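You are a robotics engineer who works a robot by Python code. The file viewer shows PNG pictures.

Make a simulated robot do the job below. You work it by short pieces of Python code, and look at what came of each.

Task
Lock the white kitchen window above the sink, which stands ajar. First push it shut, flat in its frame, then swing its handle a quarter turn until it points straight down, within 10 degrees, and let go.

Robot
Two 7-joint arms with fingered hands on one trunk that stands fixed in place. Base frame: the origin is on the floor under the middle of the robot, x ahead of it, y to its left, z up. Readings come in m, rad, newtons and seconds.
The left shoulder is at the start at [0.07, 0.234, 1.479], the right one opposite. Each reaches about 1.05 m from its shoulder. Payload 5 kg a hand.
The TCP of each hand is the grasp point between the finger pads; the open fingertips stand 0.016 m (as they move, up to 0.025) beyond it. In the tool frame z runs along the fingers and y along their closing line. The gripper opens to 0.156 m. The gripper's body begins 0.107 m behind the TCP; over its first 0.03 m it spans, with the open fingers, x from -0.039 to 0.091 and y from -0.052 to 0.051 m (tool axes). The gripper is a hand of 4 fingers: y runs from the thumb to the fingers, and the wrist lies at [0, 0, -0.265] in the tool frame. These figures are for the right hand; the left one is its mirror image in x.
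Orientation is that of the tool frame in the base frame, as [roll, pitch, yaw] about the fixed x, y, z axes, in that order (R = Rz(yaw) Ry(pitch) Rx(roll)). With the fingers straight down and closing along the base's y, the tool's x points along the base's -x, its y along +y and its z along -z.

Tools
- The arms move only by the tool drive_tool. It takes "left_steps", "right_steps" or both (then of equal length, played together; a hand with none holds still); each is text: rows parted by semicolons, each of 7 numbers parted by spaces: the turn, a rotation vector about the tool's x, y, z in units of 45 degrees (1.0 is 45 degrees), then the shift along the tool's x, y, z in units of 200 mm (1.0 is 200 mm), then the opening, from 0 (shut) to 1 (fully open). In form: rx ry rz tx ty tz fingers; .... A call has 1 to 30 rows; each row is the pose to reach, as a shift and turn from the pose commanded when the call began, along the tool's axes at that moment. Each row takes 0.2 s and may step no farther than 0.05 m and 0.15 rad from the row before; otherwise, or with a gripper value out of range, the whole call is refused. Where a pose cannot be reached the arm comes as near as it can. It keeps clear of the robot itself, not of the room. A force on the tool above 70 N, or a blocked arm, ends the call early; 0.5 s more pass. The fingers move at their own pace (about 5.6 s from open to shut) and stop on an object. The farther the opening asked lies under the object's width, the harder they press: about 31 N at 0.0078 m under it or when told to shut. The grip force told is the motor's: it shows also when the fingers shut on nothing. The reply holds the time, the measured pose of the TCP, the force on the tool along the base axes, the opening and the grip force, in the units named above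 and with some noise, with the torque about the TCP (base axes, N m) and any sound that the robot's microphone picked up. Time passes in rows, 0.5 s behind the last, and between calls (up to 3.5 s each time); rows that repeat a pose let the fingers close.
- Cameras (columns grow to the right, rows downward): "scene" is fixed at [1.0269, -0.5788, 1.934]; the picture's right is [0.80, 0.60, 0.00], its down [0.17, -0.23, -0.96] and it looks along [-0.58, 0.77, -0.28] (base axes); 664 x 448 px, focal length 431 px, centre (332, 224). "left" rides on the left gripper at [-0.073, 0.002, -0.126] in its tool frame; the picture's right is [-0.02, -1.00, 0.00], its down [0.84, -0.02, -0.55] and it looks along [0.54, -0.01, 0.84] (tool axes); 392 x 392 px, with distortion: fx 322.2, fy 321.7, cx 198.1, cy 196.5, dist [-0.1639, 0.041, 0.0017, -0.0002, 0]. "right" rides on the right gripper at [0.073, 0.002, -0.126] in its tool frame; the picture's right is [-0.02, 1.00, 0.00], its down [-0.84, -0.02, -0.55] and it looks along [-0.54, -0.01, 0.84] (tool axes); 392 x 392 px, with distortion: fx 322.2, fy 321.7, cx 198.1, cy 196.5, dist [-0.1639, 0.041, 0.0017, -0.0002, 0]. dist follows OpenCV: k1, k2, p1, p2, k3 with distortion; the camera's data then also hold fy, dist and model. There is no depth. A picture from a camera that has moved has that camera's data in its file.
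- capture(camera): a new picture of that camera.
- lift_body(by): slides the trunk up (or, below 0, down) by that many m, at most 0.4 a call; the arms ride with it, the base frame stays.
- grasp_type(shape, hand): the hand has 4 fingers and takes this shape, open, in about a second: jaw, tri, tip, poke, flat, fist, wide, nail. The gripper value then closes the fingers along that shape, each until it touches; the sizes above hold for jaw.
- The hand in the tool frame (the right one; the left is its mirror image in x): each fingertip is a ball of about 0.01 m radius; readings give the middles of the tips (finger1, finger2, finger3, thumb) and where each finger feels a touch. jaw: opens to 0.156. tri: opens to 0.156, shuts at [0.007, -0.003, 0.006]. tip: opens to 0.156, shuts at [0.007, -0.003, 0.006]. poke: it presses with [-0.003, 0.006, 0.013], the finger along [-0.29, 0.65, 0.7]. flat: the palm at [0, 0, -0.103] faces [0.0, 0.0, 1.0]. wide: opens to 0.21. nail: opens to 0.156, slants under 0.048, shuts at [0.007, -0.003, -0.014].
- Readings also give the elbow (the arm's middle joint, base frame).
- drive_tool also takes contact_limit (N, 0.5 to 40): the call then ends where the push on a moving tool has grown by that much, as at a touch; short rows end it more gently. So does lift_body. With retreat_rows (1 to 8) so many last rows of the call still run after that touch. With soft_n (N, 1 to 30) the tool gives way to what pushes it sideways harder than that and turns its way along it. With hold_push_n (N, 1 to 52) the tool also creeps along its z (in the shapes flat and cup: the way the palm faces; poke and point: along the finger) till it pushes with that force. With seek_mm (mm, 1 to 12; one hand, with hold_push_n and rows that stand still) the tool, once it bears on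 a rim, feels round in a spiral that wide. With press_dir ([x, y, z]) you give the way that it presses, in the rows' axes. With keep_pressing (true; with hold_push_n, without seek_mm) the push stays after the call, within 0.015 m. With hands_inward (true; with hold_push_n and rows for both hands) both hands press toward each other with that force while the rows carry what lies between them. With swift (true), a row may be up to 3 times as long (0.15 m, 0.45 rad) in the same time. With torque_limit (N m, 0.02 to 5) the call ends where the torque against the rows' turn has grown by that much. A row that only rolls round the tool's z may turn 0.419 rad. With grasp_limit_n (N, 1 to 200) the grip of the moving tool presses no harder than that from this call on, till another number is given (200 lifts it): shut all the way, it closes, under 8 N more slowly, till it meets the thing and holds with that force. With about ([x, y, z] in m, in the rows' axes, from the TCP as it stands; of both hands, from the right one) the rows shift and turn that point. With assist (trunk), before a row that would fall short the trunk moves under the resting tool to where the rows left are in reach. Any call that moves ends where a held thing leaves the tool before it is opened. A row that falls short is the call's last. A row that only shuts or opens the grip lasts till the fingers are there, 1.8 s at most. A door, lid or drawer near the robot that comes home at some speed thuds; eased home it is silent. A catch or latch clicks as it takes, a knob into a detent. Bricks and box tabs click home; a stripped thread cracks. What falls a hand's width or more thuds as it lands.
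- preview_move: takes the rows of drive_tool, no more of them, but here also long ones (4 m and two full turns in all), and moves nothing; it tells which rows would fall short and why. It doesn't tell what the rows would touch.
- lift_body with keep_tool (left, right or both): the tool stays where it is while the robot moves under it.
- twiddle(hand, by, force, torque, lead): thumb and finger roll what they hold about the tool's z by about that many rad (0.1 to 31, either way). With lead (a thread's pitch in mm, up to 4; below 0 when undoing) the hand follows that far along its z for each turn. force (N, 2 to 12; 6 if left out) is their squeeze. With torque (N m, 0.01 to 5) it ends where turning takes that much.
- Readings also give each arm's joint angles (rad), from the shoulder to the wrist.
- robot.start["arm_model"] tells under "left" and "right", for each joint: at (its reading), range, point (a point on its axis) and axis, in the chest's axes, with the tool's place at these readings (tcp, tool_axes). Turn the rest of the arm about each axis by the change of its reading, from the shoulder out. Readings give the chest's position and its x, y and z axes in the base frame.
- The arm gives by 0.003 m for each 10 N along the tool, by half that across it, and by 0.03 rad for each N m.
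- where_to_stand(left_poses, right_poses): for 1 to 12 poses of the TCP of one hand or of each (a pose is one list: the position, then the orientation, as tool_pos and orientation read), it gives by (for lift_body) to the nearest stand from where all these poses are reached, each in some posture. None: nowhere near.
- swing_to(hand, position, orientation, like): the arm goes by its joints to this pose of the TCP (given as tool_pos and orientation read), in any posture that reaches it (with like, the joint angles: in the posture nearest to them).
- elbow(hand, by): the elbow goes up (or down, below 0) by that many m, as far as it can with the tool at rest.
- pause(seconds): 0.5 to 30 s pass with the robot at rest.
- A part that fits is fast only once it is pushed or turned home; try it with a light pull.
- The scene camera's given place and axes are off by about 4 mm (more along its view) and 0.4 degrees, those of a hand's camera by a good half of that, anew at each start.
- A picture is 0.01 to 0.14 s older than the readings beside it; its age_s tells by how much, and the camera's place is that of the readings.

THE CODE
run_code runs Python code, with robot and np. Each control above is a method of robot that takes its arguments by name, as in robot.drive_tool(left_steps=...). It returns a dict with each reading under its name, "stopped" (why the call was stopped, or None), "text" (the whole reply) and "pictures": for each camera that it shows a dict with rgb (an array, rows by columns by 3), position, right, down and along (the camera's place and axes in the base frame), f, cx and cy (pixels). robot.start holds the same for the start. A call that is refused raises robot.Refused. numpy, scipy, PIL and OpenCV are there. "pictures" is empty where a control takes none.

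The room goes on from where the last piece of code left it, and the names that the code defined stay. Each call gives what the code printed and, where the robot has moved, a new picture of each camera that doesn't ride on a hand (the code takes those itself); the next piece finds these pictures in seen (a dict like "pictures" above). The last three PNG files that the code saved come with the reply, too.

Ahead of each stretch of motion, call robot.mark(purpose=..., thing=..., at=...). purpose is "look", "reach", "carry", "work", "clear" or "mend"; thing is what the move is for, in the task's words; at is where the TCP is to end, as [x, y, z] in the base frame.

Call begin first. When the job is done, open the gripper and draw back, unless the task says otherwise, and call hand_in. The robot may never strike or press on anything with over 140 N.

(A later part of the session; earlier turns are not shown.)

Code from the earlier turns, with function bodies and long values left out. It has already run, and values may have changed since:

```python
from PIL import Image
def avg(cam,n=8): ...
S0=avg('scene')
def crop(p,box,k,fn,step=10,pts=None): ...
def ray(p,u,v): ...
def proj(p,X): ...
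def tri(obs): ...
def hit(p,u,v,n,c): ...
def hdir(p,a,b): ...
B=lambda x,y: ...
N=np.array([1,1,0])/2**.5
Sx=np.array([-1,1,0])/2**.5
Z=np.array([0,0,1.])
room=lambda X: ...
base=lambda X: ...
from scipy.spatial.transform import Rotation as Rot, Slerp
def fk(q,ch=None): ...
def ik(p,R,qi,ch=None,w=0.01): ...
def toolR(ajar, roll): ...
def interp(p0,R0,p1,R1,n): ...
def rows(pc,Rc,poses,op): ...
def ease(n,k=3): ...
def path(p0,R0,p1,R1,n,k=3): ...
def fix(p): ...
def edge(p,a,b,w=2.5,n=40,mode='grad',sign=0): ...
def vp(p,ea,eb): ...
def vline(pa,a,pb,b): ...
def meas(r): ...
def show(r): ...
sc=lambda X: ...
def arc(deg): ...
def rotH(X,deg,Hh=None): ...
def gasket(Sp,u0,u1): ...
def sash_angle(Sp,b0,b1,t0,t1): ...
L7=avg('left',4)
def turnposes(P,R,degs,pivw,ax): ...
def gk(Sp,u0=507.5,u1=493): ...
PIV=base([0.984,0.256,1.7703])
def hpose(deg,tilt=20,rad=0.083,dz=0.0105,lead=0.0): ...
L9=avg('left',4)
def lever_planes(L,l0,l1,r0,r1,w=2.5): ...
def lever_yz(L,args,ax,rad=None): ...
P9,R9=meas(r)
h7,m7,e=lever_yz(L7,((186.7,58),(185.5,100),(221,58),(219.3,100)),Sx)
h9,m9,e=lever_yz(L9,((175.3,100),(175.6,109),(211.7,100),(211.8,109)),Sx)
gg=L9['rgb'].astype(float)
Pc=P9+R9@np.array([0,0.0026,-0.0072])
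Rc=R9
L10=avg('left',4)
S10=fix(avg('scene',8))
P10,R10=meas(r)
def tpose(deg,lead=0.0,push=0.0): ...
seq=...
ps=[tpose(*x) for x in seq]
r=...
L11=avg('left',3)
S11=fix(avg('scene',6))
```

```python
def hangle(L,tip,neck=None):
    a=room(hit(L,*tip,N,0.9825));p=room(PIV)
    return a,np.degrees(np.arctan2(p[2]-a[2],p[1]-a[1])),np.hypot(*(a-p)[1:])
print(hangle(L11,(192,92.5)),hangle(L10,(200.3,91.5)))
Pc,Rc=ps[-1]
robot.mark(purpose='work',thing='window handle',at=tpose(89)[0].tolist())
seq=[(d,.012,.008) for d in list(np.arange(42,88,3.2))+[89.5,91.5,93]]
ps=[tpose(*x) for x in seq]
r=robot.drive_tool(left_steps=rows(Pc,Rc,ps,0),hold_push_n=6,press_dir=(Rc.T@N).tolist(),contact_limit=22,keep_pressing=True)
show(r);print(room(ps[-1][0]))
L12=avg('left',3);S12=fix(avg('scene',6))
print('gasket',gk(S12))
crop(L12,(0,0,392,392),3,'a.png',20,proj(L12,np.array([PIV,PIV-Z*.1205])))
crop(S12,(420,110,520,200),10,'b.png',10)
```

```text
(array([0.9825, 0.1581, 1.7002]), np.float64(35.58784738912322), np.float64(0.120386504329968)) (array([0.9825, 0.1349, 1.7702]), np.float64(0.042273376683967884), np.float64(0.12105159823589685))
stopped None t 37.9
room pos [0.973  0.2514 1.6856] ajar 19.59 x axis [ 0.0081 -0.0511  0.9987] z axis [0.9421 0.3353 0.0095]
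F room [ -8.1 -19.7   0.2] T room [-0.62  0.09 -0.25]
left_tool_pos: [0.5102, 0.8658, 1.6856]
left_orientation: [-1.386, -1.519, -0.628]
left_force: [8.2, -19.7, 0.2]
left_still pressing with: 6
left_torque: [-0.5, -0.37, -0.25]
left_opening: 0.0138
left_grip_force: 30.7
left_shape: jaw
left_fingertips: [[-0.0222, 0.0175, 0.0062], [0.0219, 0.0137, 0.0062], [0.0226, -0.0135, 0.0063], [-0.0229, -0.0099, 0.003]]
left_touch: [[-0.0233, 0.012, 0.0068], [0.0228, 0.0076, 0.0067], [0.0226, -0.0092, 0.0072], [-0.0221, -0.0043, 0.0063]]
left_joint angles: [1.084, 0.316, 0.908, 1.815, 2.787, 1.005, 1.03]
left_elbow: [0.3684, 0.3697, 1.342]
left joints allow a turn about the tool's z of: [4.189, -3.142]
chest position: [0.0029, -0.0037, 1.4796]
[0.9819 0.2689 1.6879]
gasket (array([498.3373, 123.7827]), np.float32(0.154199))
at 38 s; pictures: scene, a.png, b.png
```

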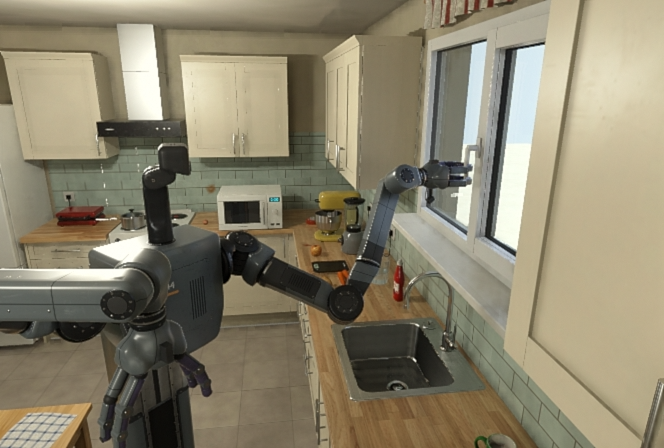

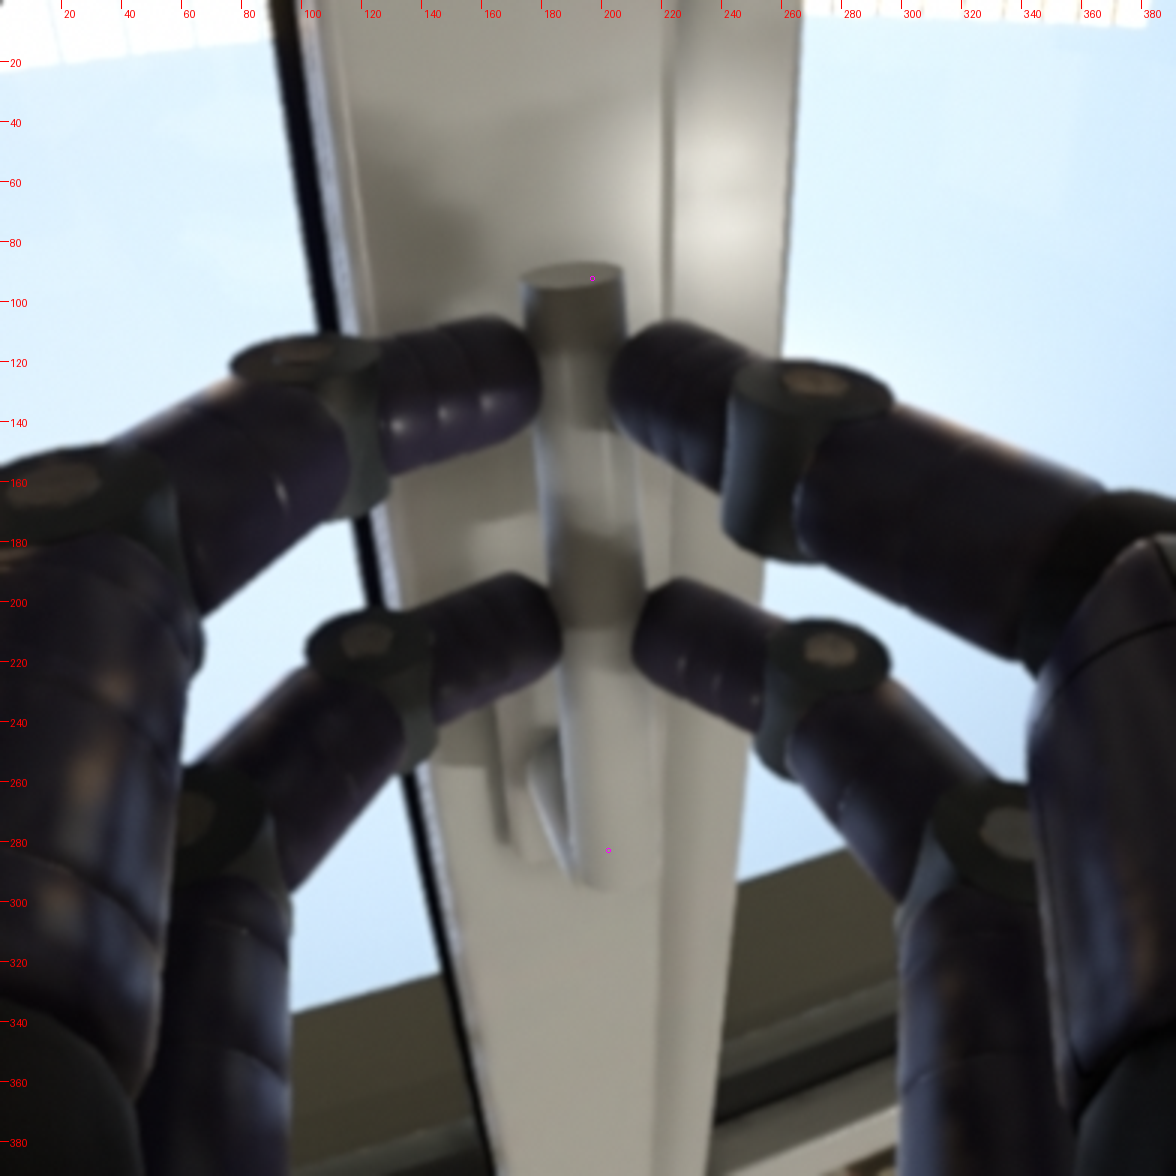

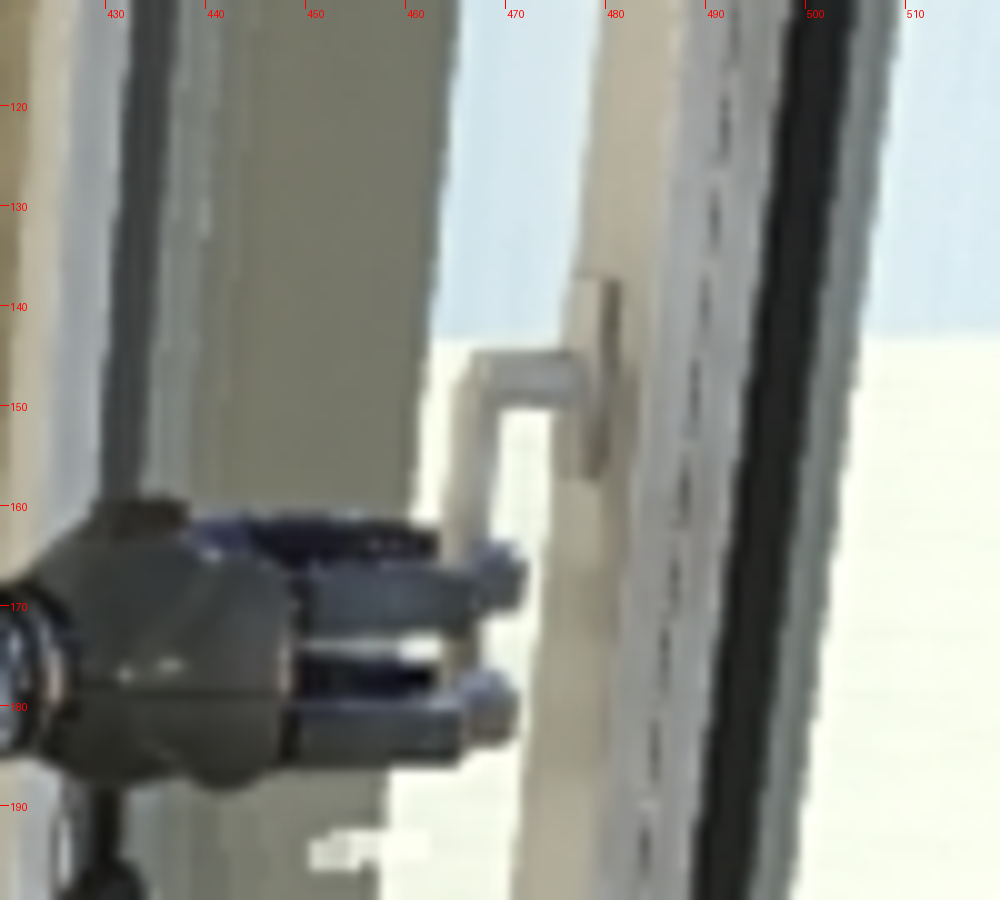

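```python
ha=hangle(L12,(190,91));print(ha)
assert abs(ha[1]-90)<4
Pc,Rc=ps[-1]
Pu,Ru=tpose(ha[1],0,0.001)
Pe=Pu-Ru[:,2]*0.16
robot.mark(purpose='clear',thing='window handle',at=Pe.tolist())
ps=interp(Pc,Rc,Pu,Ru,3)+[(Pu-Ru[:,2]*d,Ru) for d in [.0003,.001,.003,.008,.018,.033,.053,.075,.097,.118,.136,.149,.157,.16]]
r=robot.drive_tool(left_steps=rows(Pc,Rc,ps,[0,0,0]+[1]*14))
show(r)
L13=avg('left',2);S13=fix(avg('scene',6))
print('gasket',gk(S13))
crop(L13,(0,0,392,392),3,'a.png',20,proj(L13,np.array([PIV,PIV-Z*.1205])))
crop(S13,(420,110,520,200),10,'b.png',10)
```

```text
(array([0.9825, 0.2523, 1.6484]), np.float64(88.28170979324905), np.float64(0.12193967567259383))
stopped None t 43.5
room pos [0.8181 0.1937 1.6887] ajar 20.39 x axis [0.0042 0.0152 0.9999] z axis [ 0.9373  0.3485 -0.0093]
F room [ 0.6 -0.4 -0.4] T room [-0.01 -0.04 -0.01]
left_tool_pos: [0.4415, 0.7155, 1.6887]
left_orientation: [2.197, -1.555, 2.086]
left_force: [0.7, 0.2, -0.4]
left_torque: [0.02, -0.04, -0.01]
left_opening: 0.1539
left_grip_force: 0.0
left_shape: jaw
left_fingertips: [[-0.022, 0.0871, 0.0062], [0.0211, 0.0878, 0.006], [0.0221, -0.0872, 0.0058], [-0.0215, -0.0885, 0.0058]]
left_joint angles: [0.991, 0.065, 0.78, 2.302, 2.618, 1.26, 1.068]
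left_elbow: [0.3751, 0.2771, 1.3067]
left joints allow a turn about the tool's z of: [4.538, -2.443]
chest position: [0.001, -0.0014, 1.4788]
gasket (array([498.3297, 123.7824]), np.float32(0.1474904))
at 44 s; pictures: scene, a.png, b.png
```

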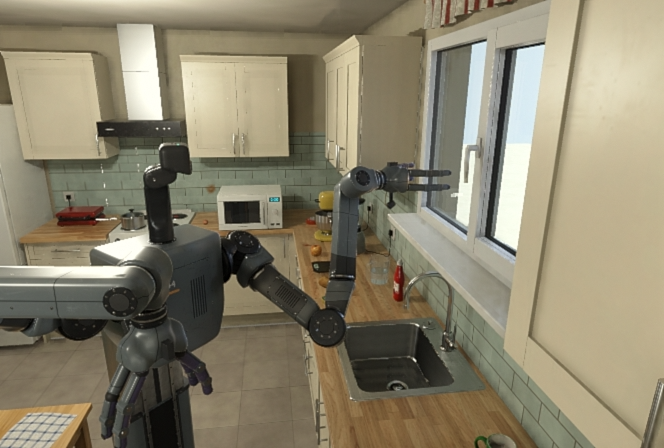

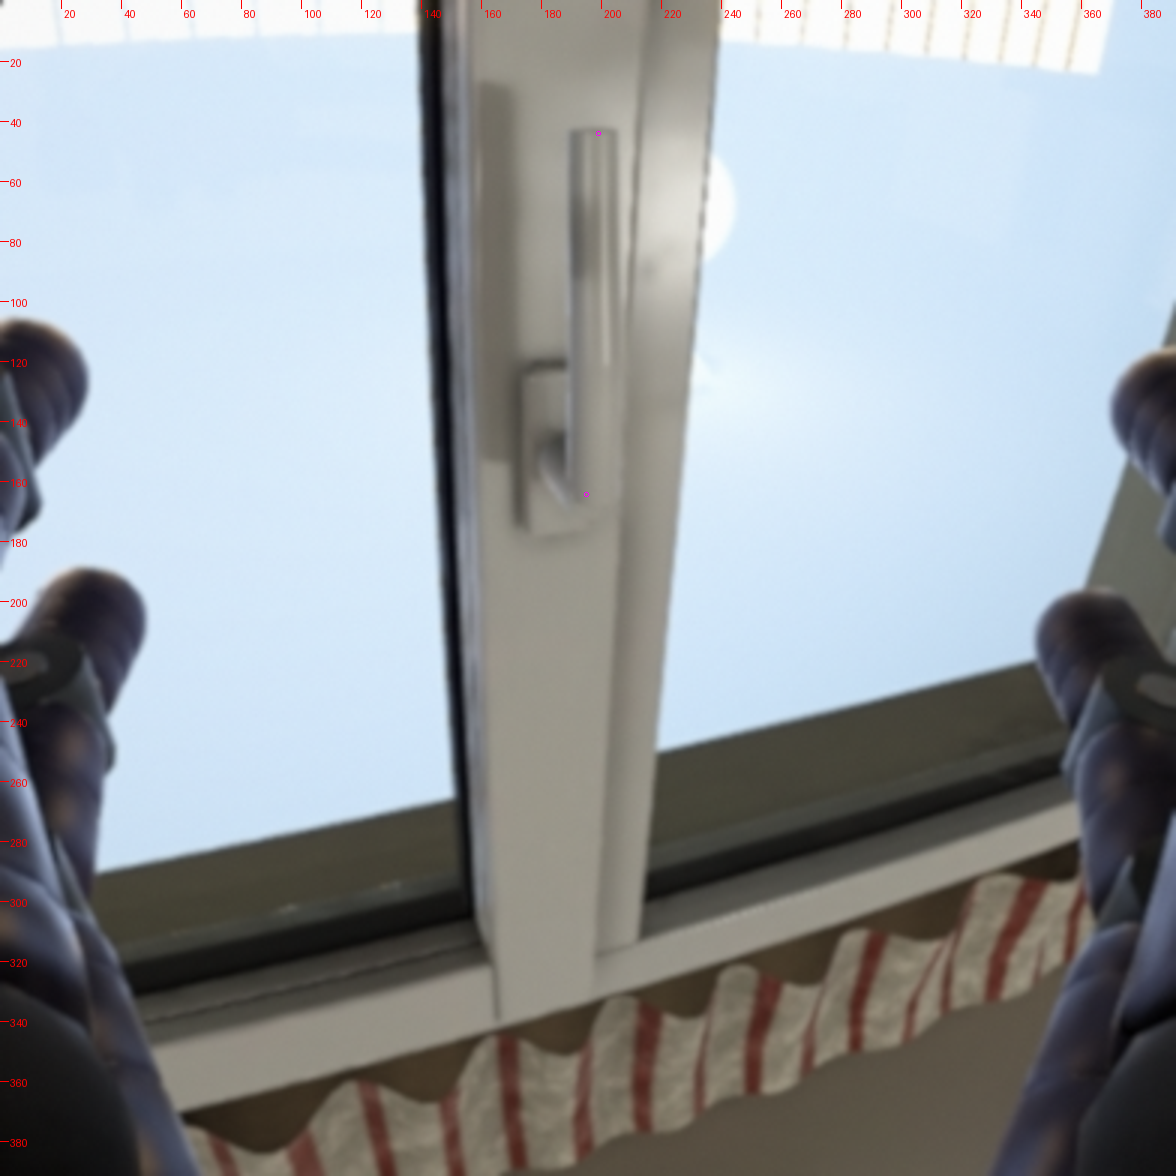

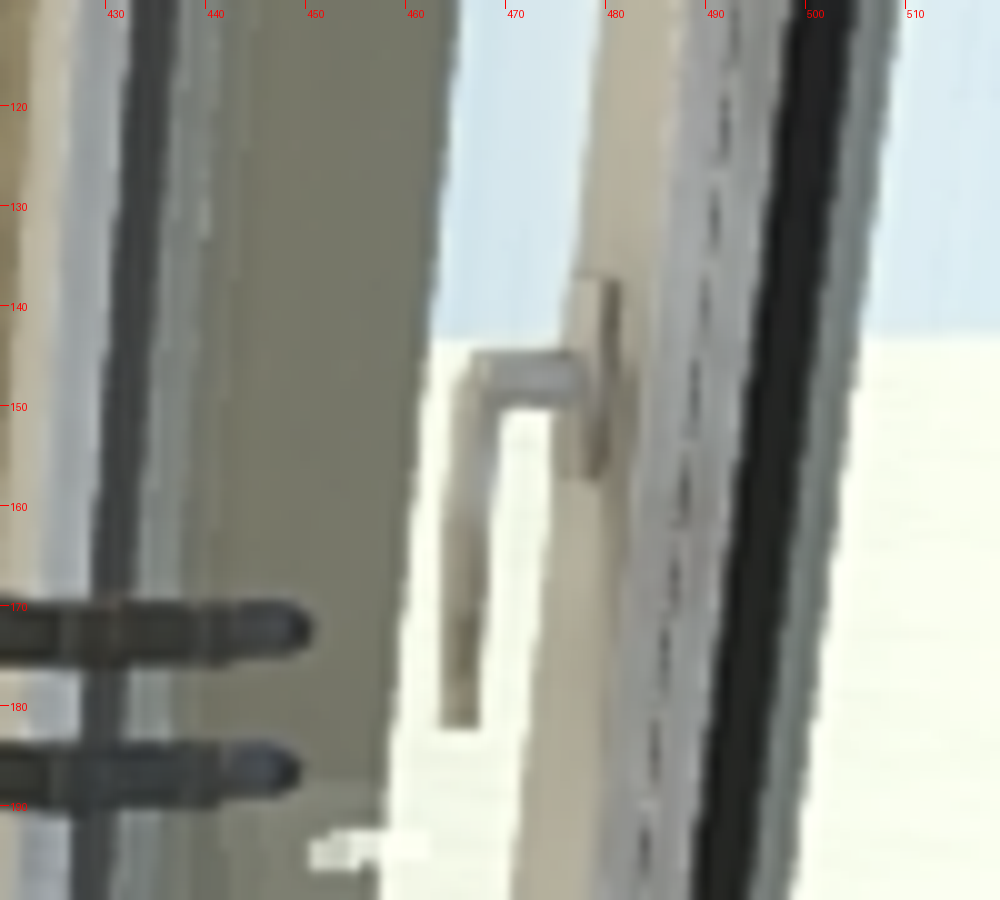

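```python
L14=avg('left',3);S14=fix(avg('scene',8))
print(hangle(L14,(197,43)))
print('gasket',gk(S14))
print('sash',sash_angle(S14,(491,237.5),(512,252.3),(514,49),(542,43)))
print('fixed',sash_angle(S14,(430,207),(463,230),(441,49.5),(483,40.3)))
Image.fromarray(np.vstack([S0['rgb'],S14['rgb']])).resize((996,1344),Image.LANCZOS).save('a.png')
```

```text
(array([0.9825, 0.2535, 1.6488]), np.float64(88.82809053552128), np.float64(0.1215638950298004))
gasket (array([498.3215, 123.7813]), np.float32(0.15063736))
sash (0.06, 0.13, (array([ 0.7039, -0.7103, -0.0029]), np.float64(-45.259752504643586)), np.float64(134.479351235414), np.float64(-44.35487659335459))
fixed (0.05, 0.09, (array([ 0.7055, -0.7087, -0.0045]), np.float64(-45.13271563226913)), np.float64(134.49346336535191), np.float64(-44.06471730980655))
at 44 s; pictures: a.png
```

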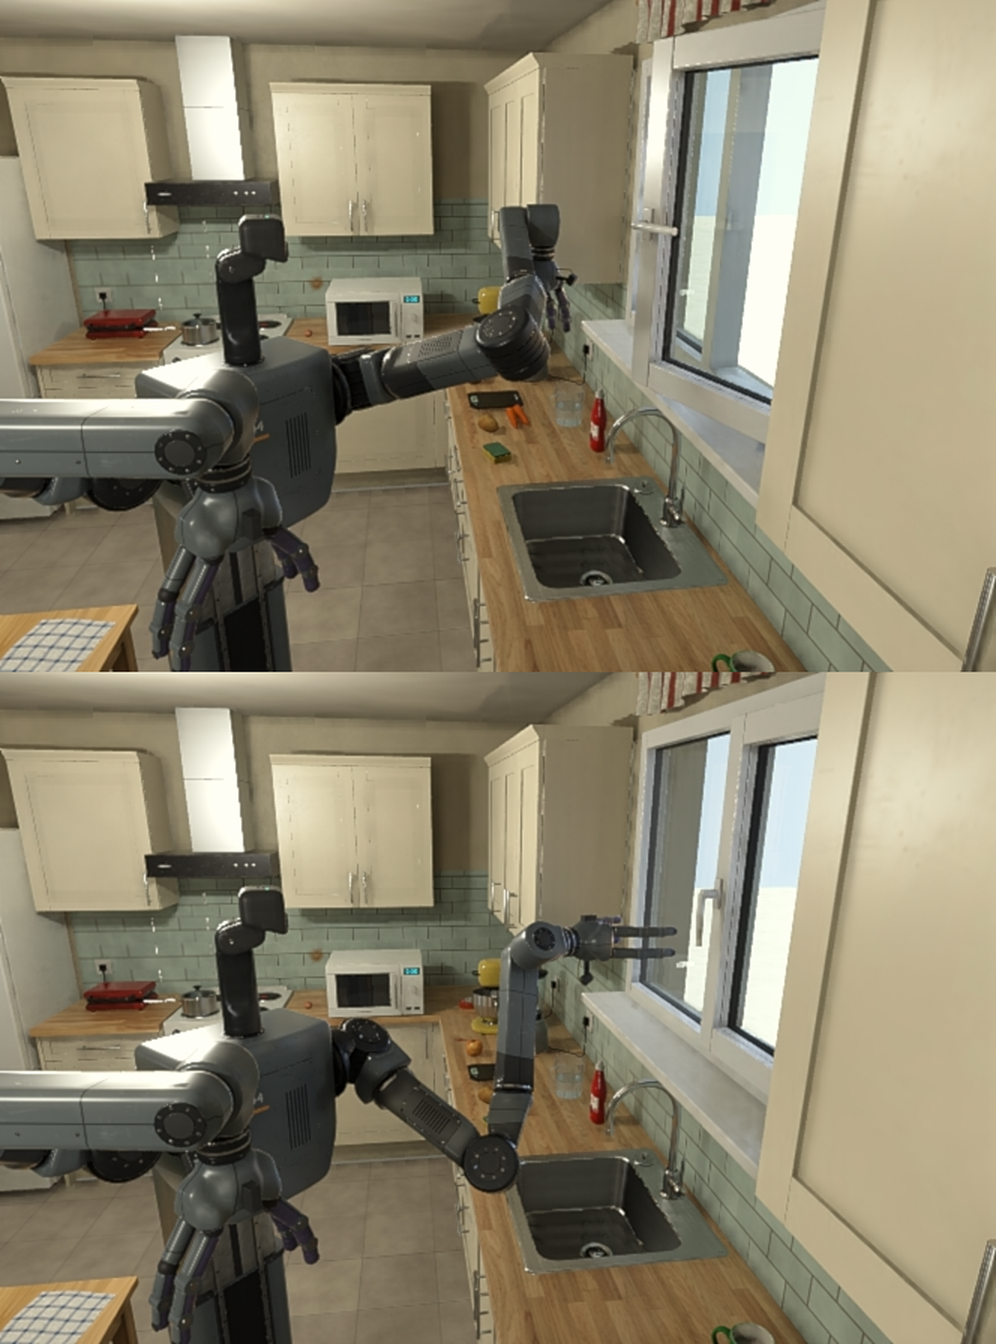

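Request:
hand_in()

```text
Handed in.
```

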